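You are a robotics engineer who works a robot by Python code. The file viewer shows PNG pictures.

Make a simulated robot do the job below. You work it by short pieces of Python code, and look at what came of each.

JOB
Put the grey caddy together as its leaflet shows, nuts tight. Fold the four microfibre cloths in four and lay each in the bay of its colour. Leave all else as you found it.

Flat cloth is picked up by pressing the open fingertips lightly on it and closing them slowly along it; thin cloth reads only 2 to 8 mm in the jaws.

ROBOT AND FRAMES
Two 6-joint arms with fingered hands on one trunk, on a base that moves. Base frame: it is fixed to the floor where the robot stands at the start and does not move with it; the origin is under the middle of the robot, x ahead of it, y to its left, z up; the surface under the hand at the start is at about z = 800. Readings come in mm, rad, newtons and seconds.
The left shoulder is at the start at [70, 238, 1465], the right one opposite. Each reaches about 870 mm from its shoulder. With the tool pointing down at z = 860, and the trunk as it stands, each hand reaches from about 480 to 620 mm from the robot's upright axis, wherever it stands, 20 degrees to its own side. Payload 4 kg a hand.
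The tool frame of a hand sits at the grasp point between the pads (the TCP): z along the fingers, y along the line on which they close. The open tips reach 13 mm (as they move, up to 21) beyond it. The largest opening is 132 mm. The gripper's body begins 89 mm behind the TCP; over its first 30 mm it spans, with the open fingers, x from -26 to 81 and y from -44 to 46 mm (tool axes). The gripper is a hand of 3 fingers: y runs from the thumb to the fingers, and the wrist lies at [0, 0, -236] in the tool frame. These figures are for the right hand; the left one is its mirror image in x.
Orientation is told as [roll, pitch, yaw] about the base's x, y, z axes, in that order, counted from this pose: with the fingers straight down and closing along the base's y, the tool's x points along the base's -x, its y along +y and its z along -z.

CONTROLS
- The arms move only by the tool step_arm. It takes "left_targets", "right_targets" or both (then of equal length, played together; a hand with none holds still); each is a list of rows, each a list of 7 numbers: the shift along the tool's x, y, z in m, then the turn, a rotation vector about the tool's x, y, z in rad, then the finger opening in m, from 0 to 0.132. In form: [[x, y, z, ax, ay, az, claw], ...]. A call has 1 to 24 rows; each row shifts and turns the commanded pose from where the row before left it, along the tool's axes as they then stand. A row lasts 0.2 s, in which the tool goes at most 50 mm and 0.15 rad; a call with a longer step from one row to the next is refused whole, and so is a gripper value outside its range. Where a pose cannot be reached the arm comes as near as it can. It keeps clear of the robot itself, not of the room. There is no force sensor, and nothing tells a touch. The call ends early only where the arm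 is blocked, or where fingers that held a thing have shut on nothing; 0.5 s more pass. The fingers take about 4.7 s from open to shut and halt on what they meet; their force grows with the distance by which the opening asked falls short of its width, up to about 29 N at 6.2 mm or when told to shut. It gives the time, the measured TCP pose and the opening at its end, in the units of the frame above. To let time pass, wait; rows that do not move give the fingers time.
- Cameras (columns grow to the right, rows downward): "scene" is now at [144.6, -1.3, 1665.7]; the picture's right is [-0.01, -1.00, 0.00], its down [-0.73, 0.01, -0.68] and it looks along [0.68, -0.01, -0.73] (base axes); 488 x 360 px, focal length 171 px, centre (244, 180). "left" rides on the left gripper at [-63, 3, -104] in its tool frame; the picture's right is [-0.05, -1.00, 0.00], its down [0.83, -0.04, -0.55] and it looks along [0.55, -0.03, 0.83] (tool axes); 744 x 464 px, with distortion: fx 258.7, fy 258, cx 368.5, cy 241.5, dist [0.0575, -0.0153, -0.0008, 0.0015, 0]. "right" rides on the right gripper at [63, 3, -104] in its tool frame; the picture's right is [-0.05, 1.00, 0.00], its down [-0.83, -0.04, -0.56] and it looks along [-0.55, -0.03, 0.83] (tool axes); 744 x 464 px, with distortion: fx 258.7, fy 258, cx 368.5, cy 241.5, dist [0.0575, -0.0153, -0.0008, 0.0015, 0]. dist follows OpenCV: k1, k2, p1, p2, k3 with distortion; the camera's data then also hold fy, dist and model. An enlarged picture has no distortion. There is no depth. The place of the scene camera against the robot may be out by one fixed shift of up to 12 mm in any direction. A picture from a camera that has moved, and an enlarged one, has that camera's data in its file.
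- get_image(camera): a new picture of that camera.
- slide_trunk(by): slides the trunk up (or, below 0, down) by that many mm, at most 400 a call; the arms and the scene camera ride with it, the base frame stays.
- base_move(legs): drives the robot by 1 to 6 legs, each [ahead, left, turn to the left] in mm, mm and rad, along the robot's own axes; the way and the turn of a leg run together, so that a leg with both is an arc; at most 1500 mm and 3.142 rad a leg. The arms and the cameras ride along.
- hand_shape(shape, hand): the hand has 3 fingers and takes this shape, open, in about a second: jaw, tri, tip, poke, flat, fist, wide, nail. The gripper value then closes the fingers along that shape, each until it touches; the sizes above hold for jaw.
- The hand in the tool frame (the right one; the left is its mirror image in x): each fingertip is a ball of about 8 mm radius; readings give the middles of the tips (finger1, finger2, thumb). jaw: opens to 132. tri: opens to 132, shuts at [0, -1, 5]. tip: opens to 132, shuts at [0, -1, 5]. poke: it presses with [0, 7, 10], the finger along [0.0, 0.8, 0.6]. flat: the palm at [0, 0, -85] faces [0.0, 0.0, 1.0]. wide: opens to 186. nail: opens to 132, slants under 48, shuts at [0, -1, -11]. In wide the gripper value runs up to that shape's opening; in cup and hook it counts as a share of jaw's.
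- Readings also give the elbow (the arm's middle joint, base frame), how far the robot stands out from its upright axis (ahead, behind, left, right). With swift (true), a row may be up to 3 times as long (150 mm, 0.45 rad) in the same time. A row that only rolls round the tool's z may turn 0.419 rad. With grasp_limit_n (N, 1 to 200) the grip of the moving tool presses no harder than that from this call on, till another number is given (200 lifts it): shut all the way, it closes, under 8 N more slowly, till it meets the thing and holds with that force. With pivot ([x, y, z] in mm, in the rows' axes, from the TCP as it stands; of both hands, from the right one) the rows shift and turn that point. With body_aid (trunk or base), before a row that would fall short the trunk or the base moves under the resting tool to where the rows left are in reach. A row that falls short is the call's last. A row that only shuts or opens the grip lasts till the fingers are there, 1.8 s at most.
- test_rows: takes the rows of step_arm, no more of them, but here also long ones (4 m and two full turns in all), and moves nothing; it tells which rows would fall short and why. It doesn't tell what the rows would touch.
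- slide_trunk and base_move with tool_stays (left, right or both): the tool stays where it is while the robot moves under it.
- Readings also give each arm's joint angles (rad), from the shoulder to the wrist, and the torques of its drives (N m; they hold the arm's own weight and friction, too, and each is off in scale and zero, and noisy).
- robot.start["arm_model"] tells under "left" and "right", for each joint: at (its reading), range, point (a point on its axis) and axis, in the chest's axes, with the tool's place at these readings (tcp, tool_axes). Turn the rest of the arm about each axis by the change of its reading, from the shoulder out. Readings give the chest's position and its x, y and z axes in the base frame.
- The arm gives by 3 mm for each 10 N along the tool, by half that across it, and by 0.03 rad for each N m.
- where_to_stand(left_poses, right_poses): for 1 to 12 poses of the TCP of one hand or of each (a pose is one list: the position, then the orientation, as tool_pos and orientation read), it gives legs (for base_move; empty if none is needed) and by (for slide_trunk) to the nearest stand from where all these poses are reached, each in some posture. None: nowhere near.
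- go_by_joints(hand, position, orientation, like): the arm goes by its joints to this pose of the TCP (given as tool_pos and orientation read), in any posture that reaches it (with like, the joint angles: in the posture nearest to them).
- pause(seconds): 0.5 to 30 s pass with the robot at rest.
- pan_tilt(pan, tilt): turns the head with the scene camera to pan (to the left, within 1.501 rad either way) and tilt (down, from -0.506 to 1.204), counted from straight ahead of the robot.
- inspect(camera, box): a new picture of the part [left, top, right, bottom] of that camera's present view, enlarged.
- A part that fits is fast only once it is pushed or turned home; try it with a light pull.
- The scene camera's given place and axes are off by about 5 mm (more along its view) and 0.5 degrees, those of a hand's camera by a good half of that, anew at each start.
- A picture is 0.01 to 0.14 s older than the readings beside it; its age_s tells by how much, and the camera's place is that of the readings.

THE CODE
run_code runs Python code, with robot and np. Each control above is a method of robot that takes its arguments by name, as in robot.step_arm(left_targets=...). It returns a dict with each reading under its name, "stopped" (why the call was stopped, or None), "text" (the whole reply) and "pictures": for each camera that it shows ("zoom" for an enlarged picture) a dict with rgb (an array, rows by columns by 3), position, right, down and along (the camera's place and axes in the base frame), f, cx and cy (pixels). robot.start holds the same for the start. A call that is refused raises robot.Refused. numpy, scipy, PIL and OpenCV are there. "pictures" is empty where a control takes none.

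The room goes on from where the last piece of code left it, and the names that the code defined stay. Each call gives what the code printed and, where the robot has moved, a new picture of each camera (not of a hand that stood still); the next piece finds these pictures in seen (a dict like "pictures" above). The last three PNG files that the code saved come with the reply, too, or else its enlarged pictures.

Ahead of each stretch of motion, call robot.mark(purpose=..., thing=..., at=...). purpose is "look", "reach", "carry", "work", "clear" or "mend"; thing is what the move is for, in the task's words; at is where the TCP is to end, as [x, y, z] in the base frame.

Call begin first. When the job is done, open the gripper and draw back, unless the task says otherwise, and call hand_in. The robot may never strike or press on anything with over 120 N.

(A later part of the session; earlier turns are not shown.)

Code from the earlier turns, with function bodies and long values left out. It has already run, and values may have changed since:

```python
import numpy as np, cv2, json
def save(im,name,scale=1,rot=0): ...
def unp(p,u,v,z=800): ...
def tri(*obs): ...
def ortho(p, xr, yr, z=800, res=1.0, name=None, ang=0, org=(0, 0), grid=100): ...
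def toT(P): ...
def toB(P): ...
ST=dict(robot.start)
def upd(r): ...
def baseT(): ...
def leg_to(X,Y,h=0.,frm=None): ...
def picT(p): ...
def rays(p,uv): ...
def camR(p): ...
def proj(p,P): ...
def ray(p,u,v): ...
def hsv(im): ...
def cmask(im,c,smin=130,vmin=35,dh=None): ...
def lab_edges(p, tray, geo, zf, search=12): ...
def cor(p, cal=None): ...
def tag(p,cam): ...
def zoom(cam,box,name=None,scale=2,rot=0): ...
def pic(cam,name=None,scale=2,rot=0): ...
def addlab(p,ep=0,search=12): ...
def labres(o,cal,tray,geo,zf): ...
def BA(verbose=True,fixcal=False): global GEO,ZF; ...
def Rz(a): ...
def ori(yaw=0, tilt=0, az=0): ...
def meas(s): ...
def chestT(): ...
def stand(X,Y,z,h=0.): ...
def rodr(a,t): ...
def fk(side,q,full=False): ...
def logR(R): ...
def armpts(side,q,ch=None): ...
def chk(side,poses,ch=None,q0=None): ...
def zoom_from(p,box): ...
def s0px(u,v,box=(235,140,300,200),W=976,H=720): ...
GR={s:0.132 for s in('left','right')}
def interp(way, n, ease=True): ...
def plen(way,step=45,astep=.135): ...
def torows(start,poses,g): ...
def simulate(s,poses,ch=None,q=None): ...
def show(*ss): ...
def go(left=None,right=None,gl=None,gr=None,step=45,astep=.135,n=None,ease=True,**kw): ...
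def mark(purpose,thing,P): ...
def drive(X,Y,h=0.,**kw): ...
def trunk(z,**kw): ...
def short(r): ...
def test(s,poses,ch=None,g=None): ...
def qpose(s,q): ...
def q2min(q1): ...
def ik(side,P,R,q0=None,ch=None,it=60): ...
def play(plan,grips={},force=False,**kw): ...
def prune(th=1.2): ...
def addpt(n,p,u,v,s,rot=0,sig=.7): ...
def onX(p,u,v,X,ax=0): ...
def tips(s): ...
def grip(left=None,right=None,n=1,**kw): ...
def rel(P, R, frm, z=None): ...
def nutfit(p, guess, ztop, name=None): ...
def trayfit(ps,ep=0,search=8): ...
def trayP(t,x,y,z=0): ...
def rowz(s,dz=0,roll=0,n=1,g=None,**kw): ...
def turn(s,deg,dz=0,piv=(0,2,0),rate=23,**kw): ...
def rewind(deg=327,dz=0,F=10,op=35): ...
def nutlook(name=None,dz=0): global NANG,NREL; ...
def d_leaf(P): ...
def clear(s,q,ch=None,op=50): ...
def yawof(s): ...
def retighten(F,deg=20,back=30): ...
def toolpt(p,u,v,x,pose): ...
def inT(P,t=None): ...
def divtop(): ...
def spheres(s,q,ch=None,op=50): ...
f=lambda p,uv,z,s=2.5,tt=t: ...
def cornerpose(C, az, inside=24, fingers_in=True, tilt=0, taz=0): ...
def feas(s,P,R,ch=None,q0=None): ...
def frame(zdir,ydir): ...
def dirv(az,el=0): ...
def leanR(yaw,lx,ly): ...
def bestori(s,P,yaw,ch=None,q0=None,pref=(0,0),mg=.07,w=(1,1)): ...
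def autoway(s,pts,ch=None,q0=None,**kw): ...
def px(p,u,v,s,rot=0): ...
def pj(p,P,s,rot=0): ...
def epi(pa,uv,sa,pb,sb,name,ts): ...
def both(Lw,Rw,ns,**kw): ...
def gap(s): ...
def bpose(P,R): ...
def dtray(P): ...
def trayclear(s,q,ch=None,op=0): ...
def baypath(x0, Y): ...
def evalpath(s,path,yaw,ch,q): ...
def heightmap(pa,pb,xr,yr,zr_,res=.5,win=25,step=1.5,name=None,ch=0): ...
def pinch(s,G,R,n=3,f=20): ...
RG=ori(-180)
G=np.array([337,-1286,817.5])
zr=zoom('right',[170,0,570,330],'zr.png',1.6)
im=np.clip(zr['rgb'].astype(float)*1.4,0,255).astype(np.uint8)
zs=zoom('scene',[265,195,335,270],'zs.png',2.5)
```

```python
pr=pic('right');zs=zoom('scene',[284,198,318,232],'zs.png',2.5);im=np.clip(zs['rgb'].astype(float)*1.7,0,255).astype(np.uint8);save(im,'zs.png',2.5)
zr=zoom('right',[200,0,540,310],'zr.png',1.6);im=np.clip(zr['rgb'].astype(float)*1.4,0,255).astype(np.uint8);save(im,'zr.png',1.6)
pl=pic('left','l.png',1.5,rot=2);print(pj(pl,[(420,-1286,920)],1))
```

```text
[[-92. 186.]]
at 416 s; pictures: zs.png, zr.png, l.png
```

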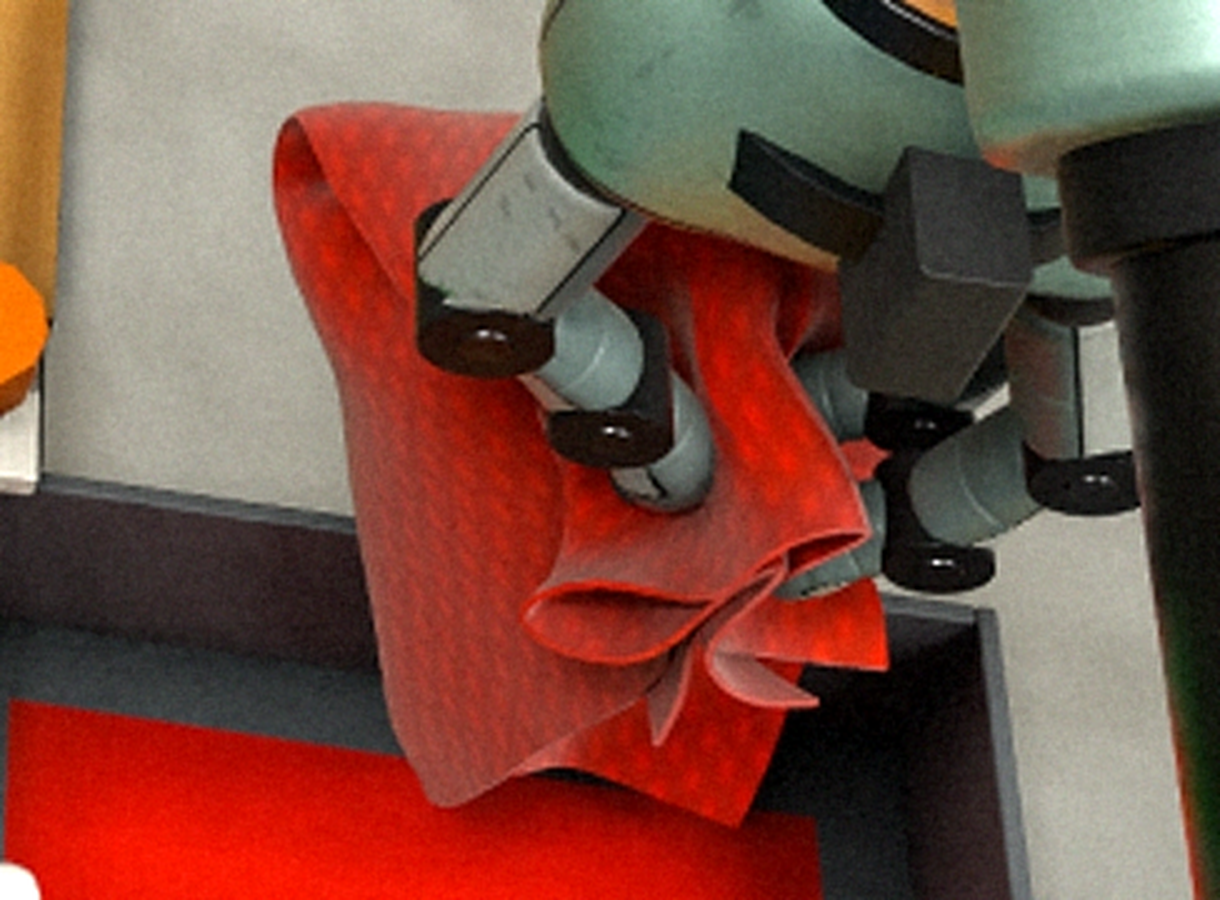

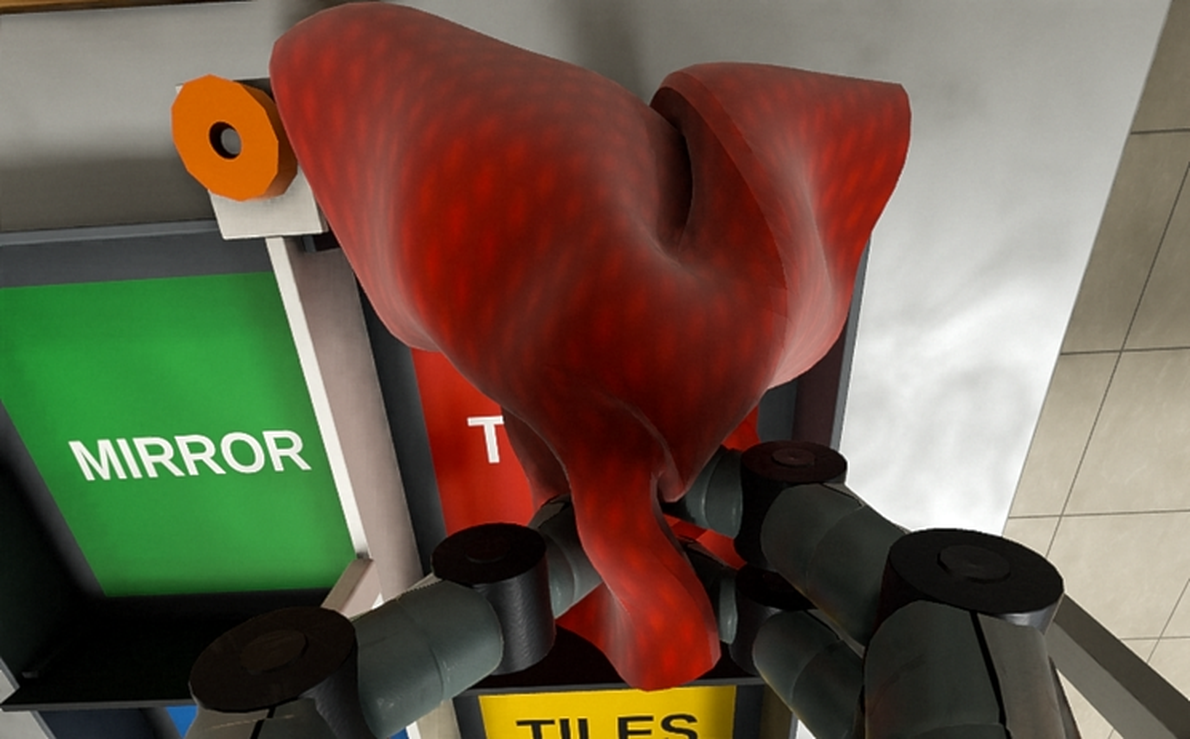

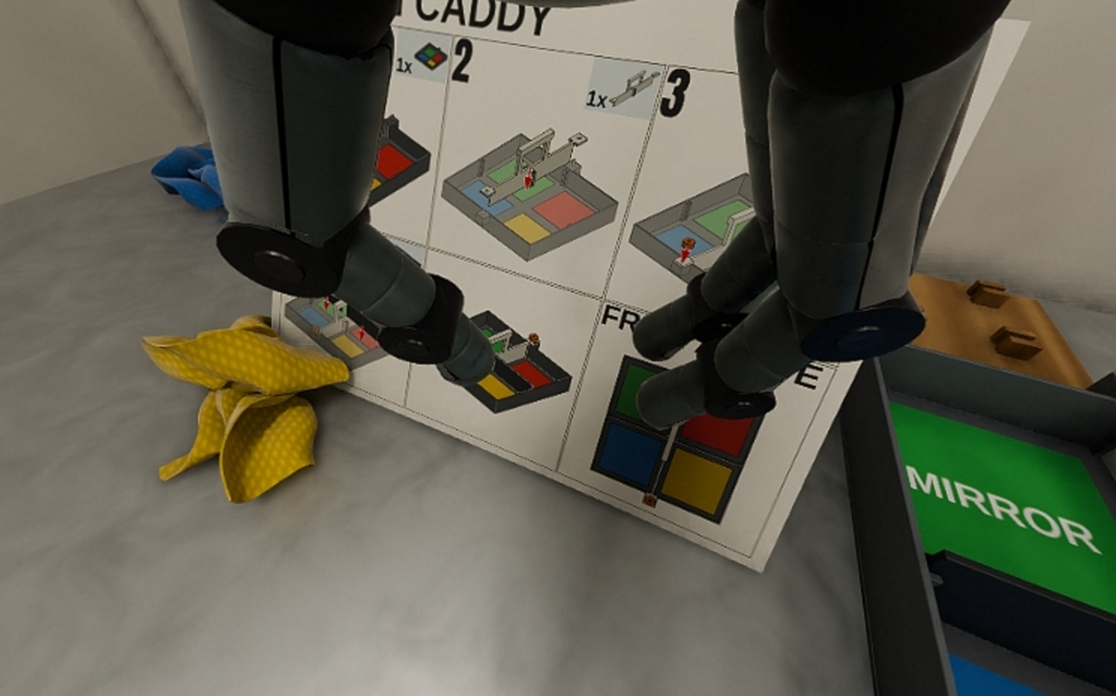

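```python
Y=-1288
mark('mend','red cloth',(333,Y,822))
W=autoway('right',[((310,Y,985),-180,(15,0)),((232,Y,962),-180,(20,0)),((232,Y,920),-180,(20,0)),((280,Y,896),-180,(18,0))],mg=.04)
ps_=interp([meas('right')]+W,12);w,m,qs=simulate('right',ps_);print(w,m,min(trayclear('right',q) for q in qs))
r=play({'right':ps_})
show()
zs=zoom('scene',[265,215,335,290],'zs.png',2.5)
```

```text
r [  310 -1288   985] -180 (np.float64(15.0), np.float64(0.0)); r [  232 -1288   962] -180 (np.float64(20.0), np.float64(5.0)); r [  232 -1288   920] -180 (np.float64(20.0), np.float64(5.0)); r [  280 -1288   896] -180 (np.float64(18.0), np.float64(0.0)); 
0.01414280304242654 0.04698041074189099 (12, 'divider', 'finger')
left [ 196.2 -819.6  994.5] rpy [   2.    11.9 -159.7] grip 44.3 q [-0.17, 0.08, 2.28, 0.08, -1.9, -1.34]
right [  280.3 -1287.7   895.7] rpy [   0.    17.9 -179.8] grip 11.8 q [-0.33, -0.12, 2.06, -0.15, -1.42, 1.69]
at 419 s; pictures: scene, right, zs.png
```

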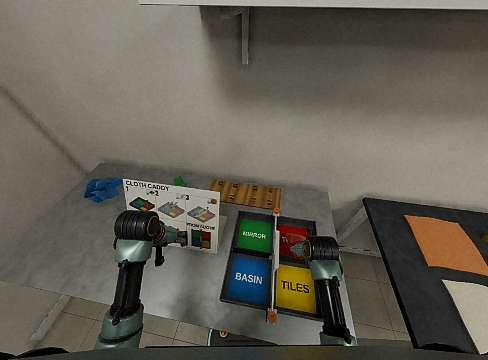

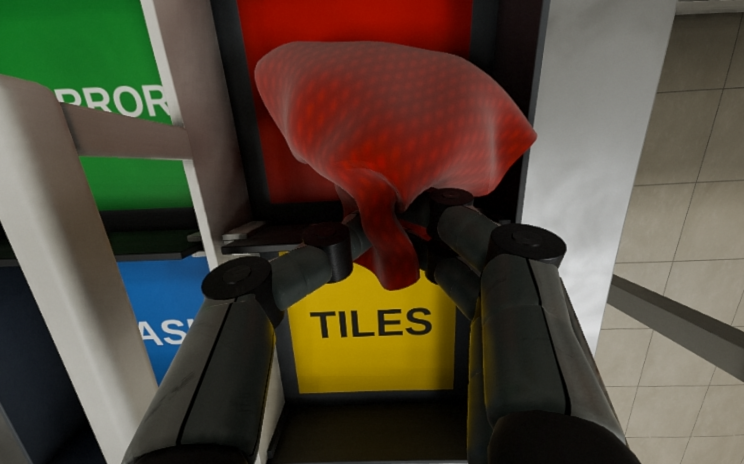

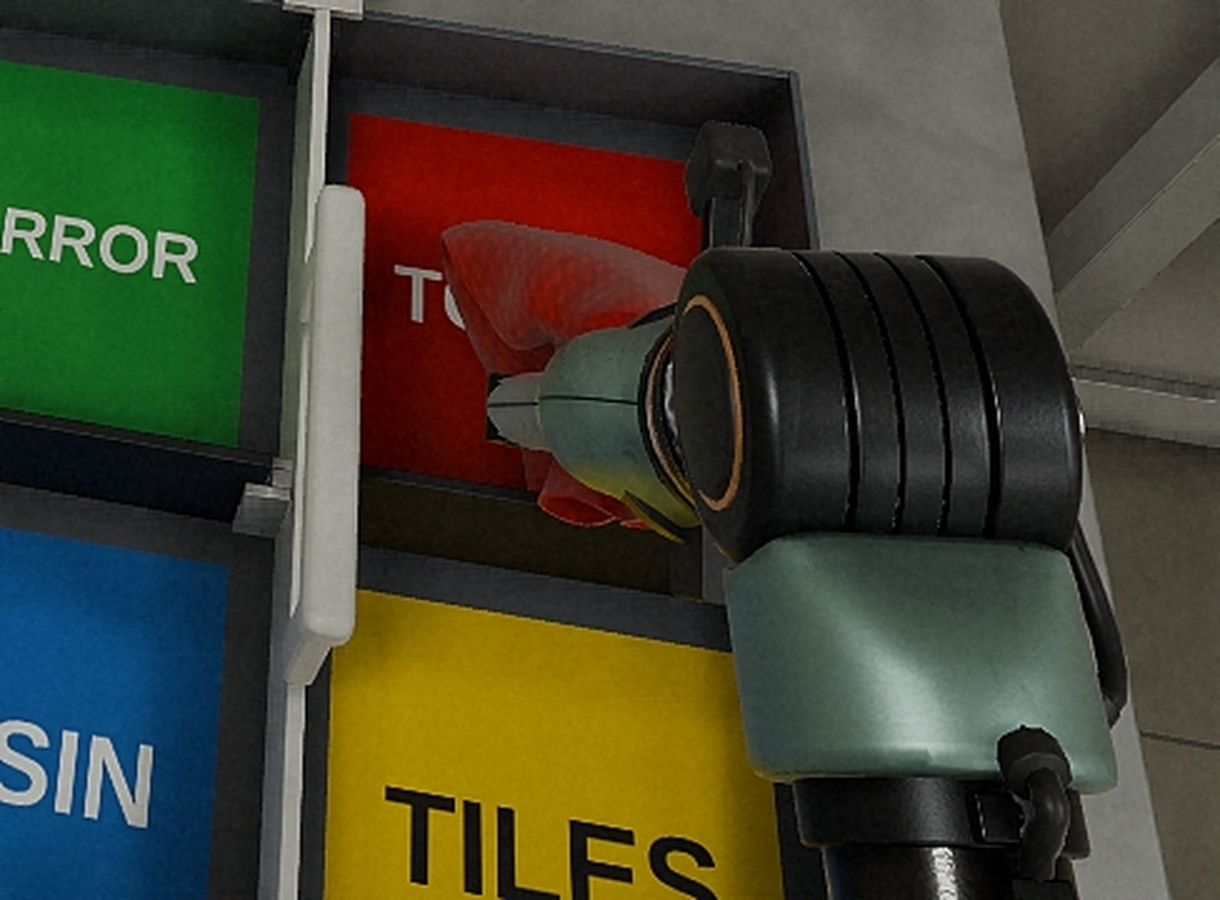

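```python
W=[((312,Y,878),leanR(-180,18,0)),((332,Y,850),leanR(-180,12,0)),((335,Y,826),leanR(-180,2,0))]
ps_=interp([meas('right')]+[(np.array(P,float),R) for P,R in W],7);w,m,qs=simulate('right',ps_);print(w,m,min(trayclear('right',q) for q in qs))
r=play({'right':ps_})
show()
zs=zoom('scene',[270,210,330,270],'zs.png',2.5)
```

```text
0.006739874326026055 0.06563974079916482 (11, 'divider', 'finger')
left [ 196.5 -819.4  994.3] rpy [   2.    11.9 -159.7] grip 44.3 q [-0.17, 0.08, 2.28, 0.08, -1.9, -1.34]
right [  335.4 -1288.2   826.8] rpy [  0.    2.2 179.6] grip 11.8 q [0.04, -0.01, 1.54, -0.01, -1.54, 1.75]
at 421 s; pictures: scene, right, zs.png
```

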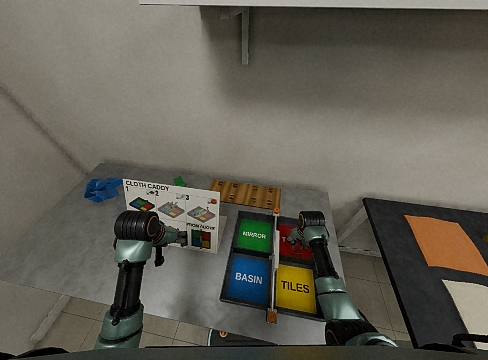

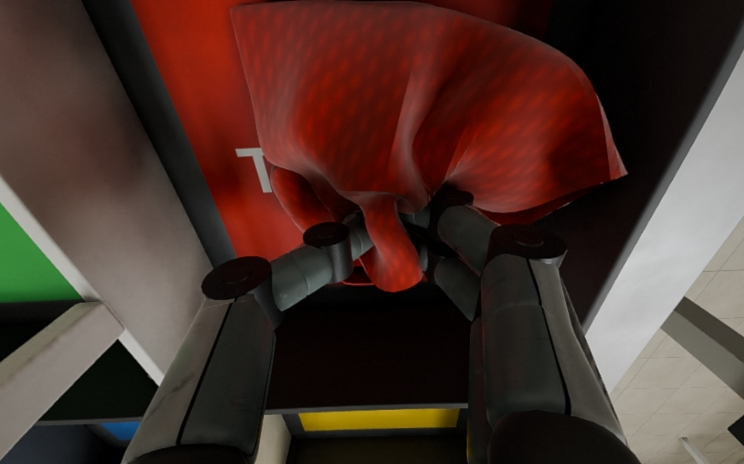

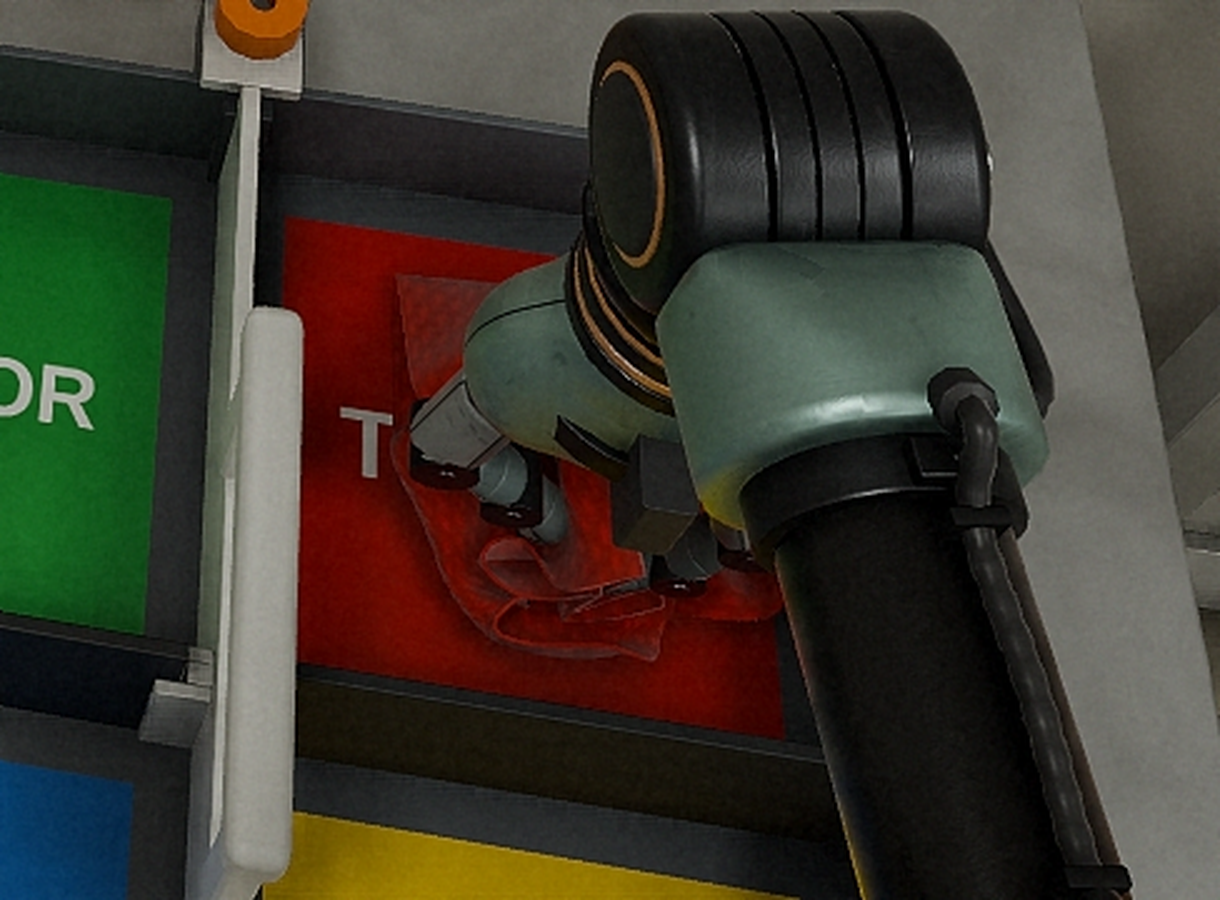

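```python
mark('clear','red cloth',(345,Y,930))
r=go(right=[((333,Y,821),RG)],n=2);print(meas('right')[0])
def iron(s,to,step=10,**kw):
    gs=list(np.arange(ST[s+'_grip_width']+step+3,to,step))+[to]
    r=upd(robot.step_arm(**{s+'_targets':[[0,0,0,0,0,0,g/1000] for g in gs]},**kw));GR[s]=to/1000;return r
iron('right',66,7)
r=go(right=[((333,Y,865),RG),((335,Y,935),leanR(-135,5,0))],n=7)
show()
zs=zoom('scene',[270,210,330,270],'zs.png',2.5);pr=pic('right');_=ortho(pr,(250,480),(-1400,-1170),818,.3,'o.png',grid=20)
```

```text
[  334.2 -1288.2   823. ]
left [ 196.3 -819.6  994.6] rpy [   2.    11.9 -159.7] grip 44.3 q [-0.17, 0.08, 2.28, 0.08, -1.9, -1.34]
right [  334.1 -1286.3   932.7] rpy [   3.     4.  -134.9] grip 64.5 q [0.03, -0.02, 1.89, -0.02, -1.83, 0.96]
at 427 s; pictures: scene, right, zs.png, o.png
```

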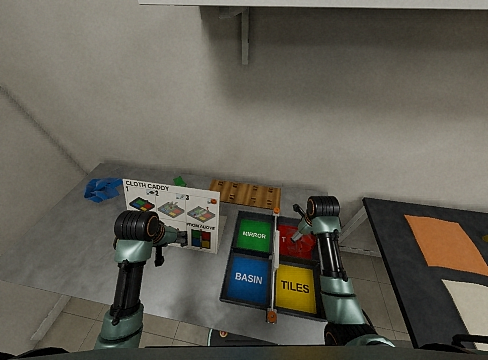

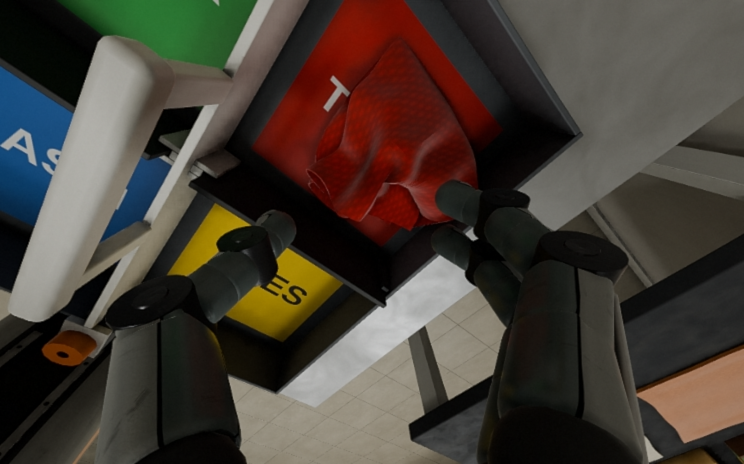

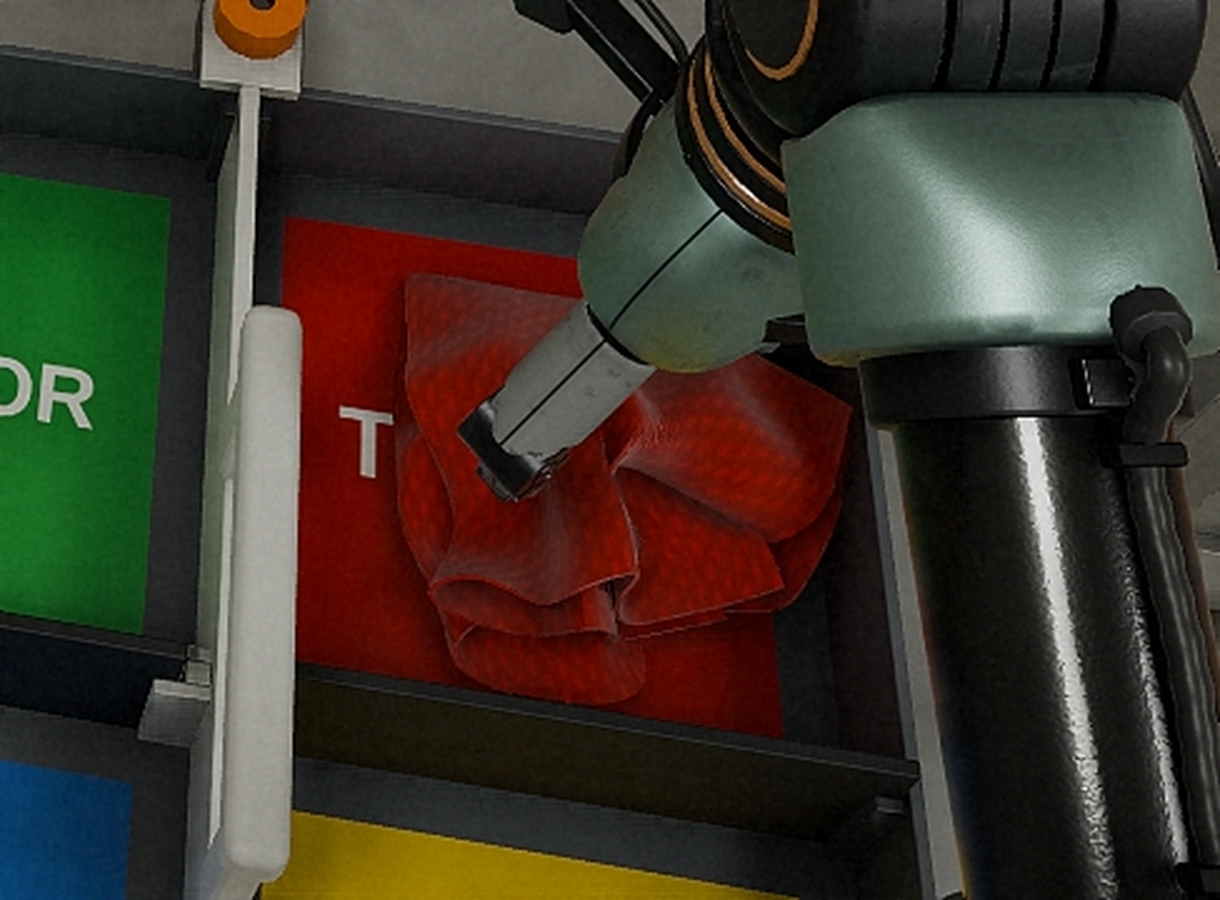

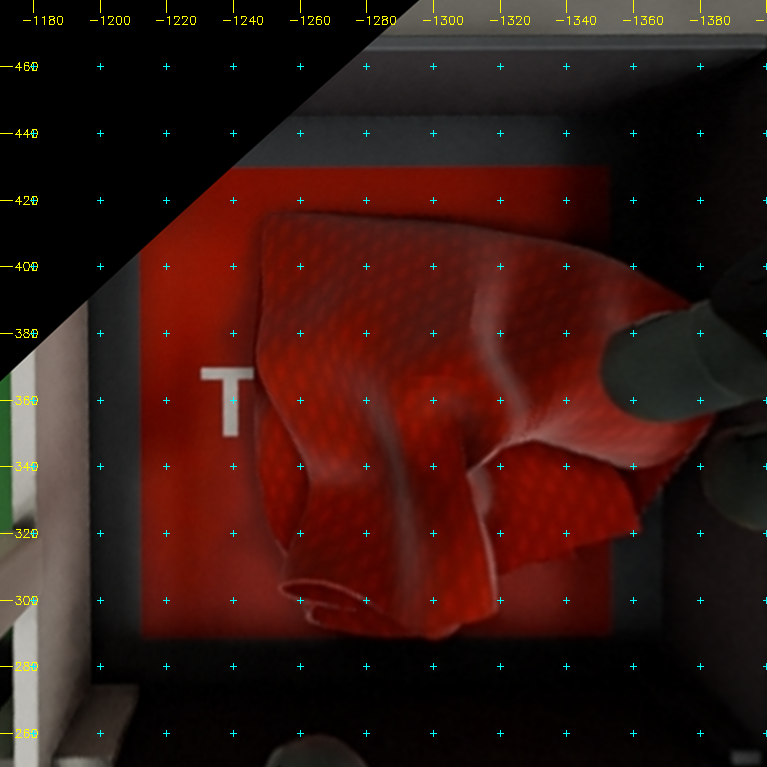

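```python
zs=zoom('scene',[288,234,314,258],'zs.png',2.5);im=np.clip(zs['rgb'].astype(float)*1.7,0,255).astype(np.uint8);save(im,'zs.png',2.5)
zr=zoom('right',[290,120,470,250],'zr.png',1.6);im=np.clip(zr['rgb'].astype(float)*1.7,0,255).astype(np.uint8);save(im,'zr.png',1.6)
```

```text
at 427 s; pictures: zs.png, zr.png
```

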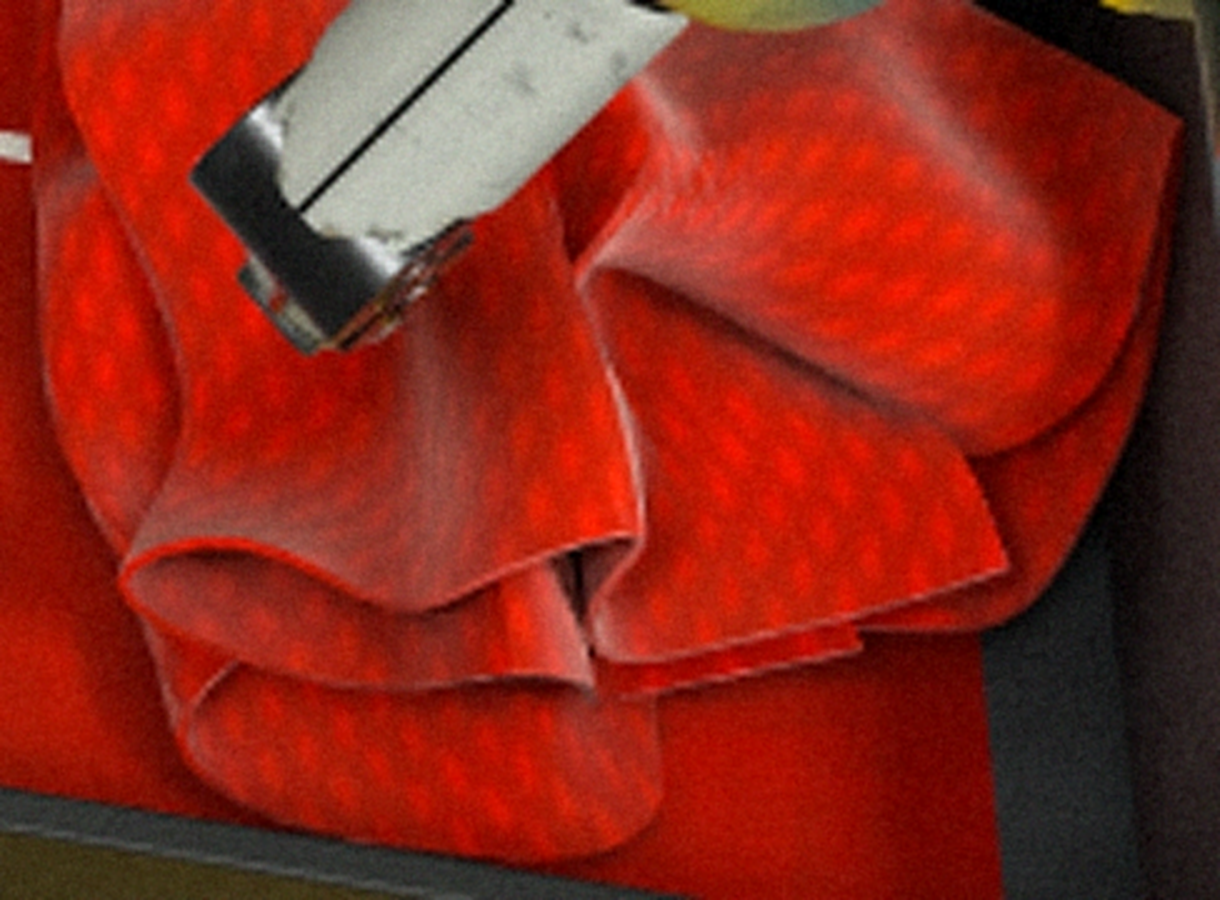

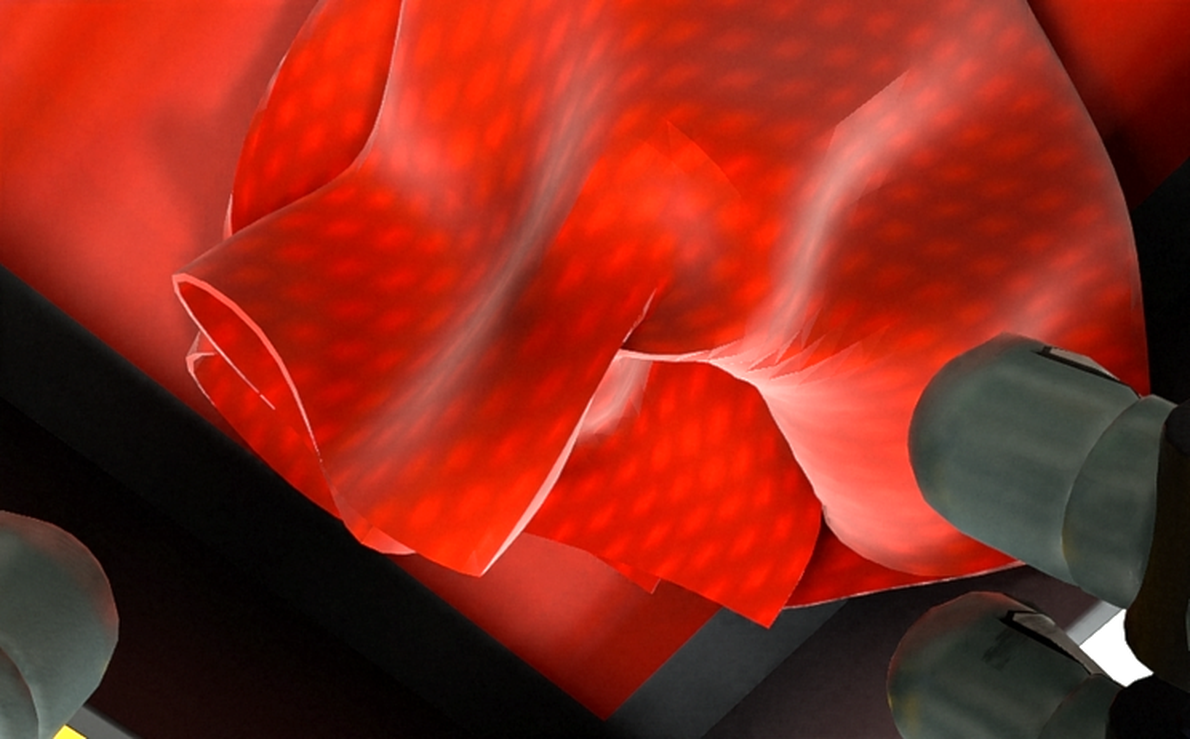

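```python
for n,a,b in [('tube end',(176,277),(122,582)),('crest',(482,574),(637,538)),('crest far',(620,351),(585,270)),('D',(768,627),(1007,570)),('B',(653,592),(862,650)),('valley',(325,480),(420,610))]:
    print(n,tri(px(zr,*a,1.6),px(zs,*b,2.5)))
```

```text
tube end (array([  306.4, -1253.2,   826.2]), [0.1, 0.1])
crest (array([  309.8, -1306. ,   855.7]), [0.5, 0.5])
crest far (array([  343.4, -1302.1,   849.2]), [0.8, 0.8])
D (array([  323.7, -1355.2,   830.4]), [0.0, 0.0])
B (array([  314.3, -1339.9,   823.3]), [0.1, 0.1])
valley (array([  302.3, -1284.2,   843.3]), [0.4, 0.4])
at 427 s; pictures: none, as the robot has not moved
```

```python
G=np.array([324,-1299,833.]);RG=ori(-180)
mark('mend','red cloth',G)
r=go(right=[(G+[3,0,55],RG),(G+[0,0,25],RG)],gr=28,n=6)
pinch('right',G,RG,n=2)
mark('mend','red cloth',(380,-1290,1000))
r=go(right=[(G+[6,2,35],RG),((350,-1293,930),RG),((372,-1290,1010),leanR(-180,12,0))],n=8)
show();print(gap('right'))
zs=zoom('scene',[265,195,335,270],'zs.png',2.5)
```

```text
right pressed to 832.7 gap [21.9 24.1 19.4]
left [ 196.3 -819.4  994.4] rpy [   2.    11.9 -159.7] grip 44.3 q [-0.17, 0.08, 2.28, 0.08, -1.9, -1.34]
right [  372.5 -1290.3  1010. ] rpy [ -0.1  11.8 179.9] grip 0.0 q [0.14, -0.0, 2.0, -0.04, -1.94, 1.73]
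[21.9 24.1 19.4]
at 435 s; pictures: scene, right, zs.png
```

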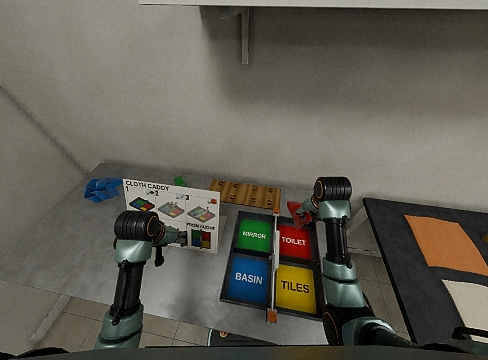

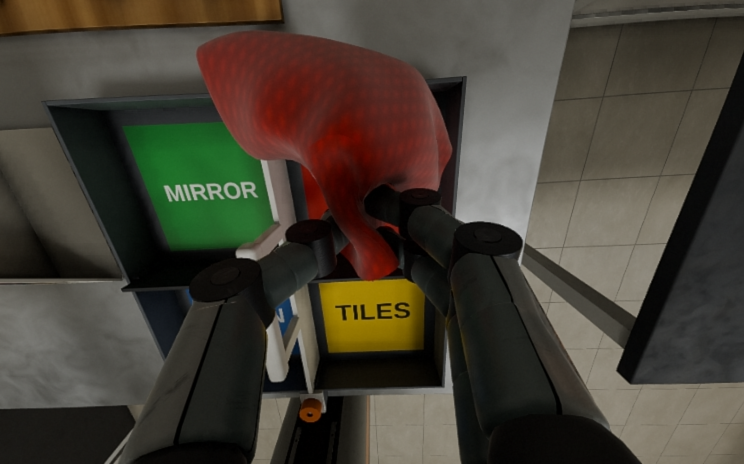

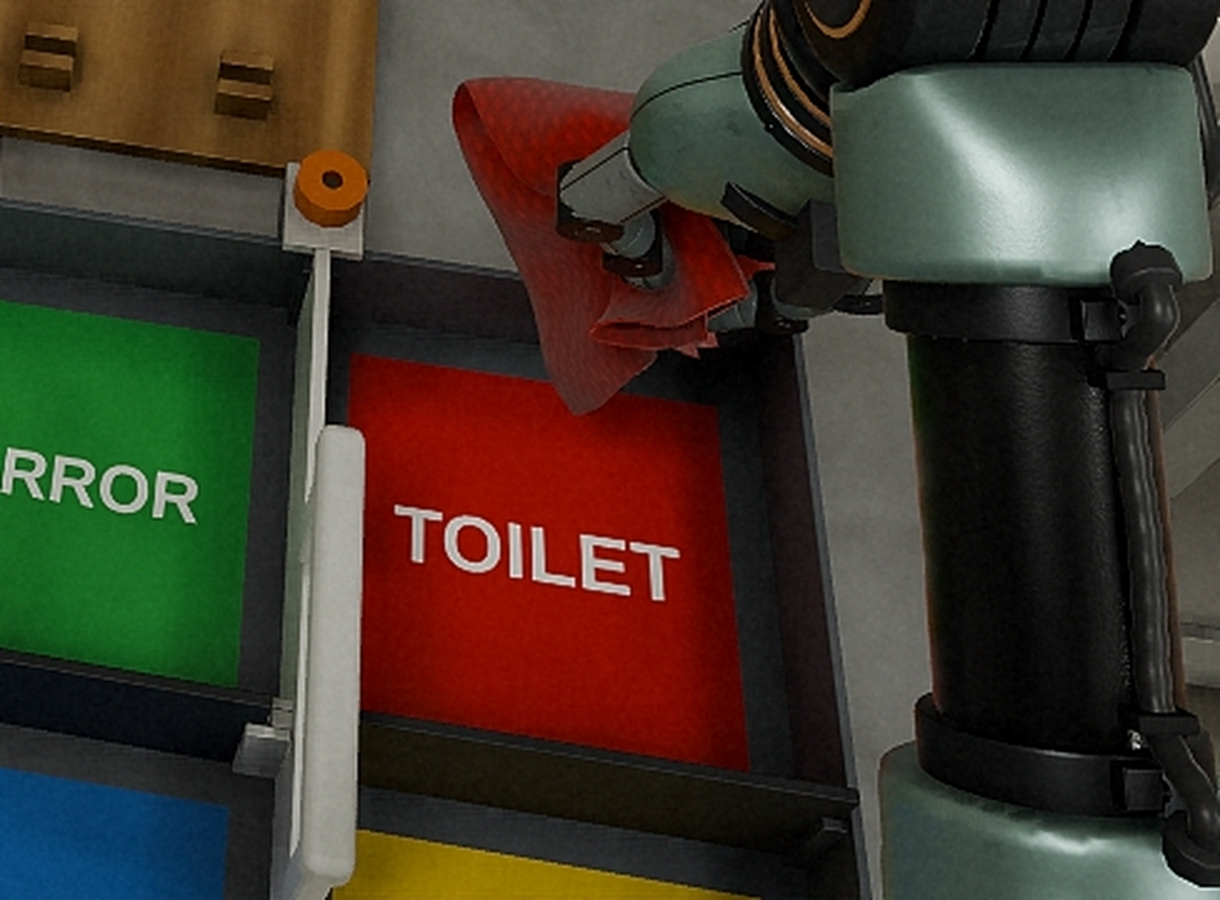

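```python
mark('mend','red cloth',(120,-460,1010))
l1=leg_to(-400,-1120,np.radians(6));l2=leg_to(-375,-229,0.,(-400,-1120,np.radians(6)))
r=upd(robot.base_move(legs=[l1,l2]));print(baseT())
show();print(gap('right'))
ps=pic('scene');u,v=pj(ps,[meas('right')[0]],1)[0]
zs=zoom('scene',[u-40,v-30,u+30,v+35],'zs.png',2.5)
```

```text
[-375.4 -222.8    0. ]
left [  4.9  25.8 994.8] rpy [   1.9   11.9 -169.4] grip 44.3 q [-0.17, 0.08, 2.28, 0.08, -1.9, -1.34]
right [ 100.  -467.4 1009.3] rpy [ -0.1  11.8 170.4] grip 0.0 q [0.14, -0.0, 2.0, -0.04, -1.94, 1.73]
[21.9 24.1 19.4]
at 441 s; pictures: scene, right, left, zs.png
```

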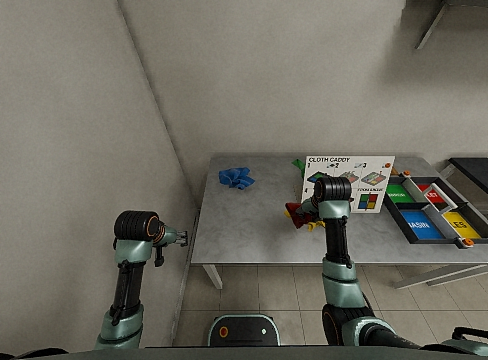

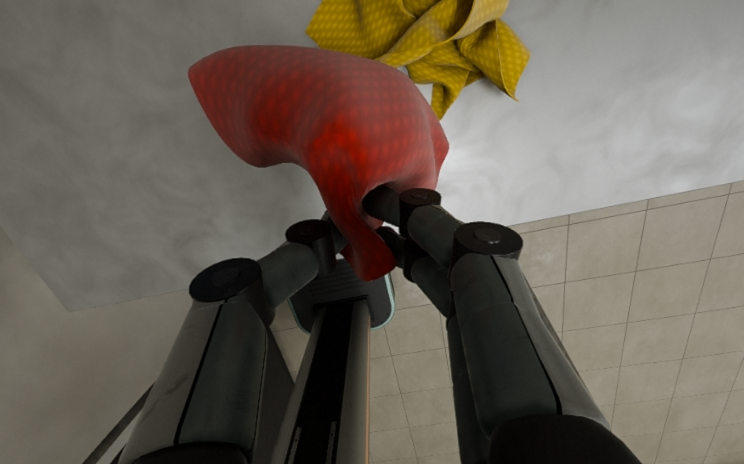

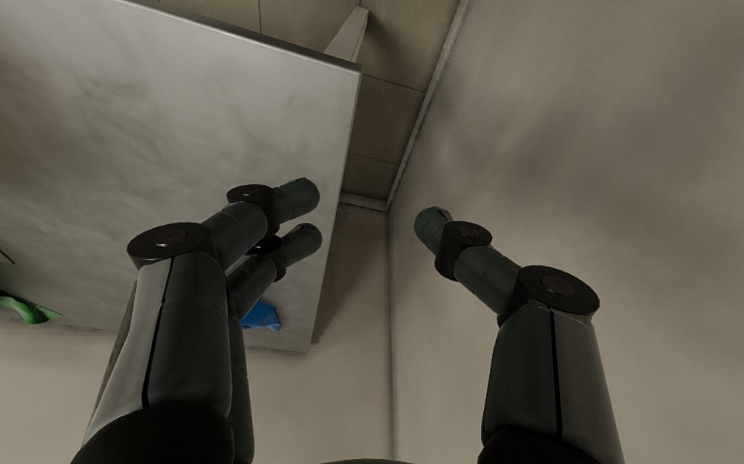

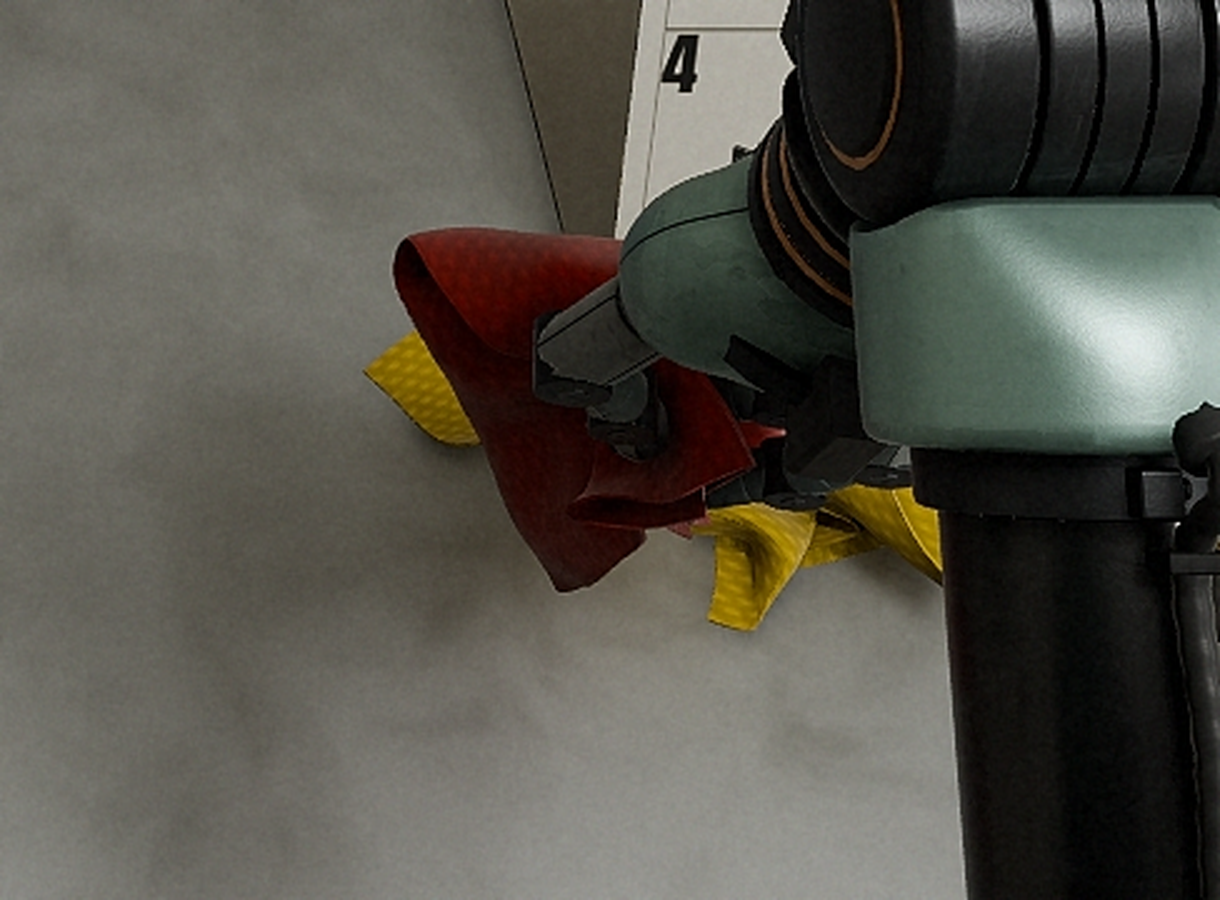

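```python
mark('mend','red cloth',(175,-335,835))
Rw=autoway('right',[((215,-360,975),-180,(12,5)),((175,-335,903),-180,(5,5))])
r=go(right=Rw)
trunk(1342)
grip(right=30)
P,R=meas('right')
r=go(right=[(P+[0,0,45],R),((175,-350,925),leanR(-135,5,10))],gr=26,n=6)
show()
ps=pic('scene');u,v=pj(ps,[(215,-335,810)],1)[0]
zs=zoom('scene',[u-25,v-22,u+25,v+22],'zs.png',2.5)
```

```text
r [ 215 -360  975] -180 (np.float64(7.0), np.float64(10.0)); r [ 175 -335  903] -180 (np.float64(-5.0), np.float64(15.0)); 
left [  4.5  27.7 926. ] rpy [   2.    11.9 -169.3] grip 44.3 q [-0.17, 0.08, 2.28, 0.08, -1.9, -1.34]
right [ 175.  -350.7  925.5] rpy [  -3.4   10.7 -135.3] grip 25.2 q [0.42, -0.19, 1.54, -0.0, -1.86, 0.86]
at 448 s; pictures: scene, right, left, zs.png
```

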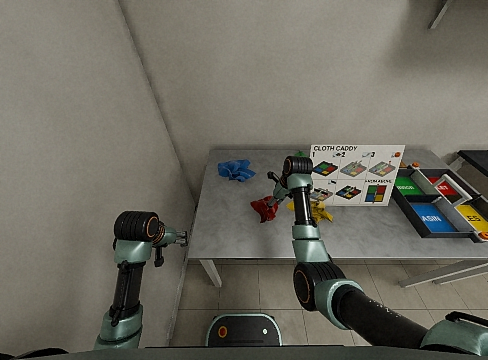

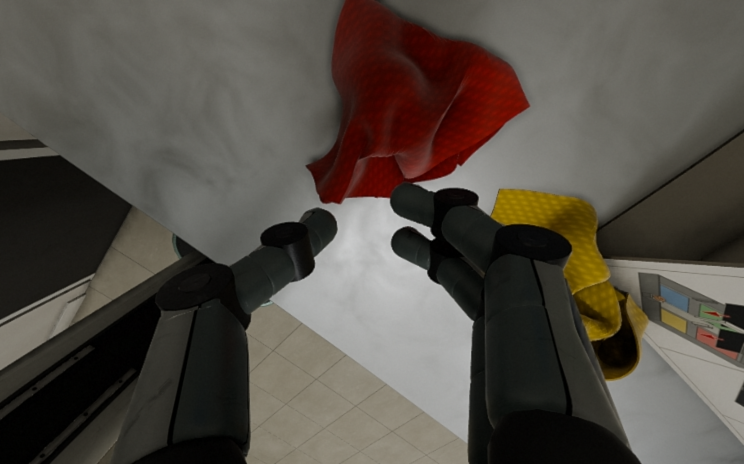

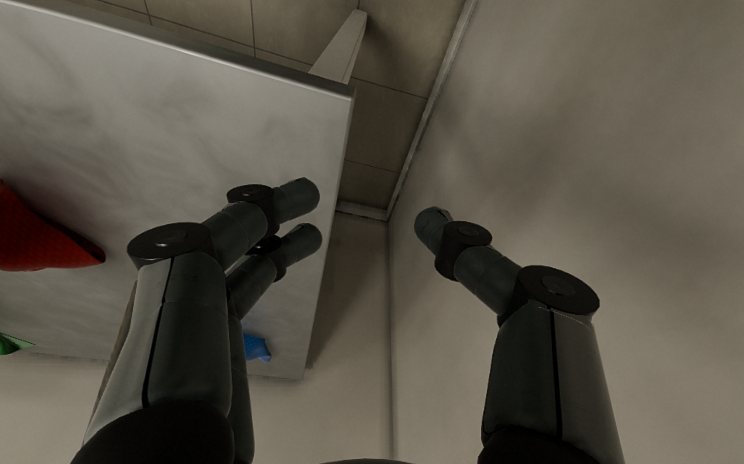

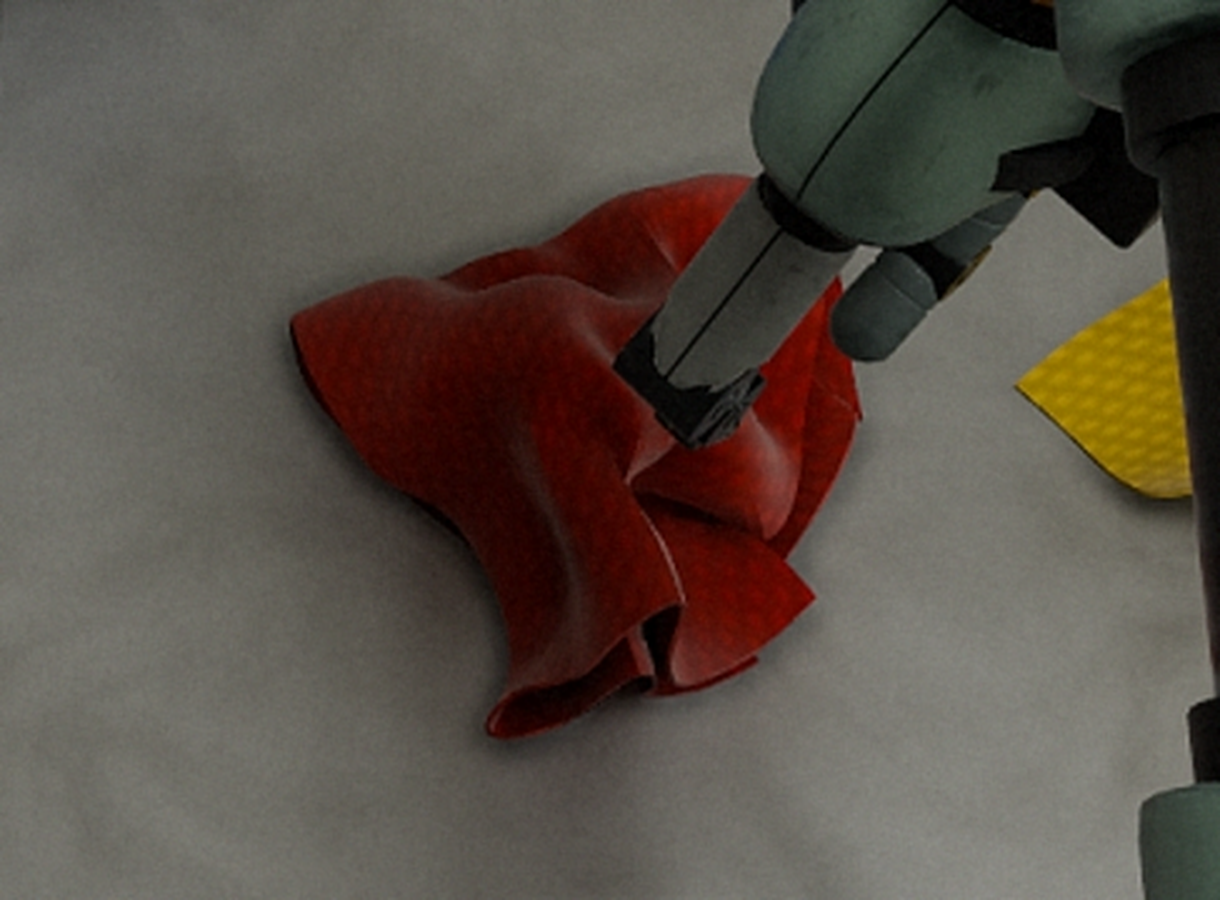

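```python
zr=zoom('right',[300,110,480,240],'zr.png',1.6);im=np.clip(zr['rgb'].astype(float)*1.5,0,255).astype(np.uint8);save(im,'zr.png',1.6)
for z in (802,810,820,830):
    Q=unp(*px(zs,815,597,2.5),z);print(Q.round(),pj(zr,Q,1.6),unp(*px(zs,757,660,2.5),z).round(),pj(zr,unp(*px(zs,757,660,2.5),z),1.6))
_=ortho(zs,(120,330),(-430,-220),812,.3,'o.png',grid=20)
```

```text
[ 183. -377.  802.] [[672. 480.]] [ 166. -361.  802.] [[529. 488.]]
[ 178. -375.  810.] [[645. 506.]] [ 162. -360.  810.] [[500. 514.]]
[ 173. -373.  820.] [[610. 540.]] [ 157. -358.  820.] [[463. 548.]]
[ 167. -371.  830.] [[572. 577.]] [ 151. -356.  830.] [[422. 585.]]
at 448 s; pictures: zr.png, o.png
```

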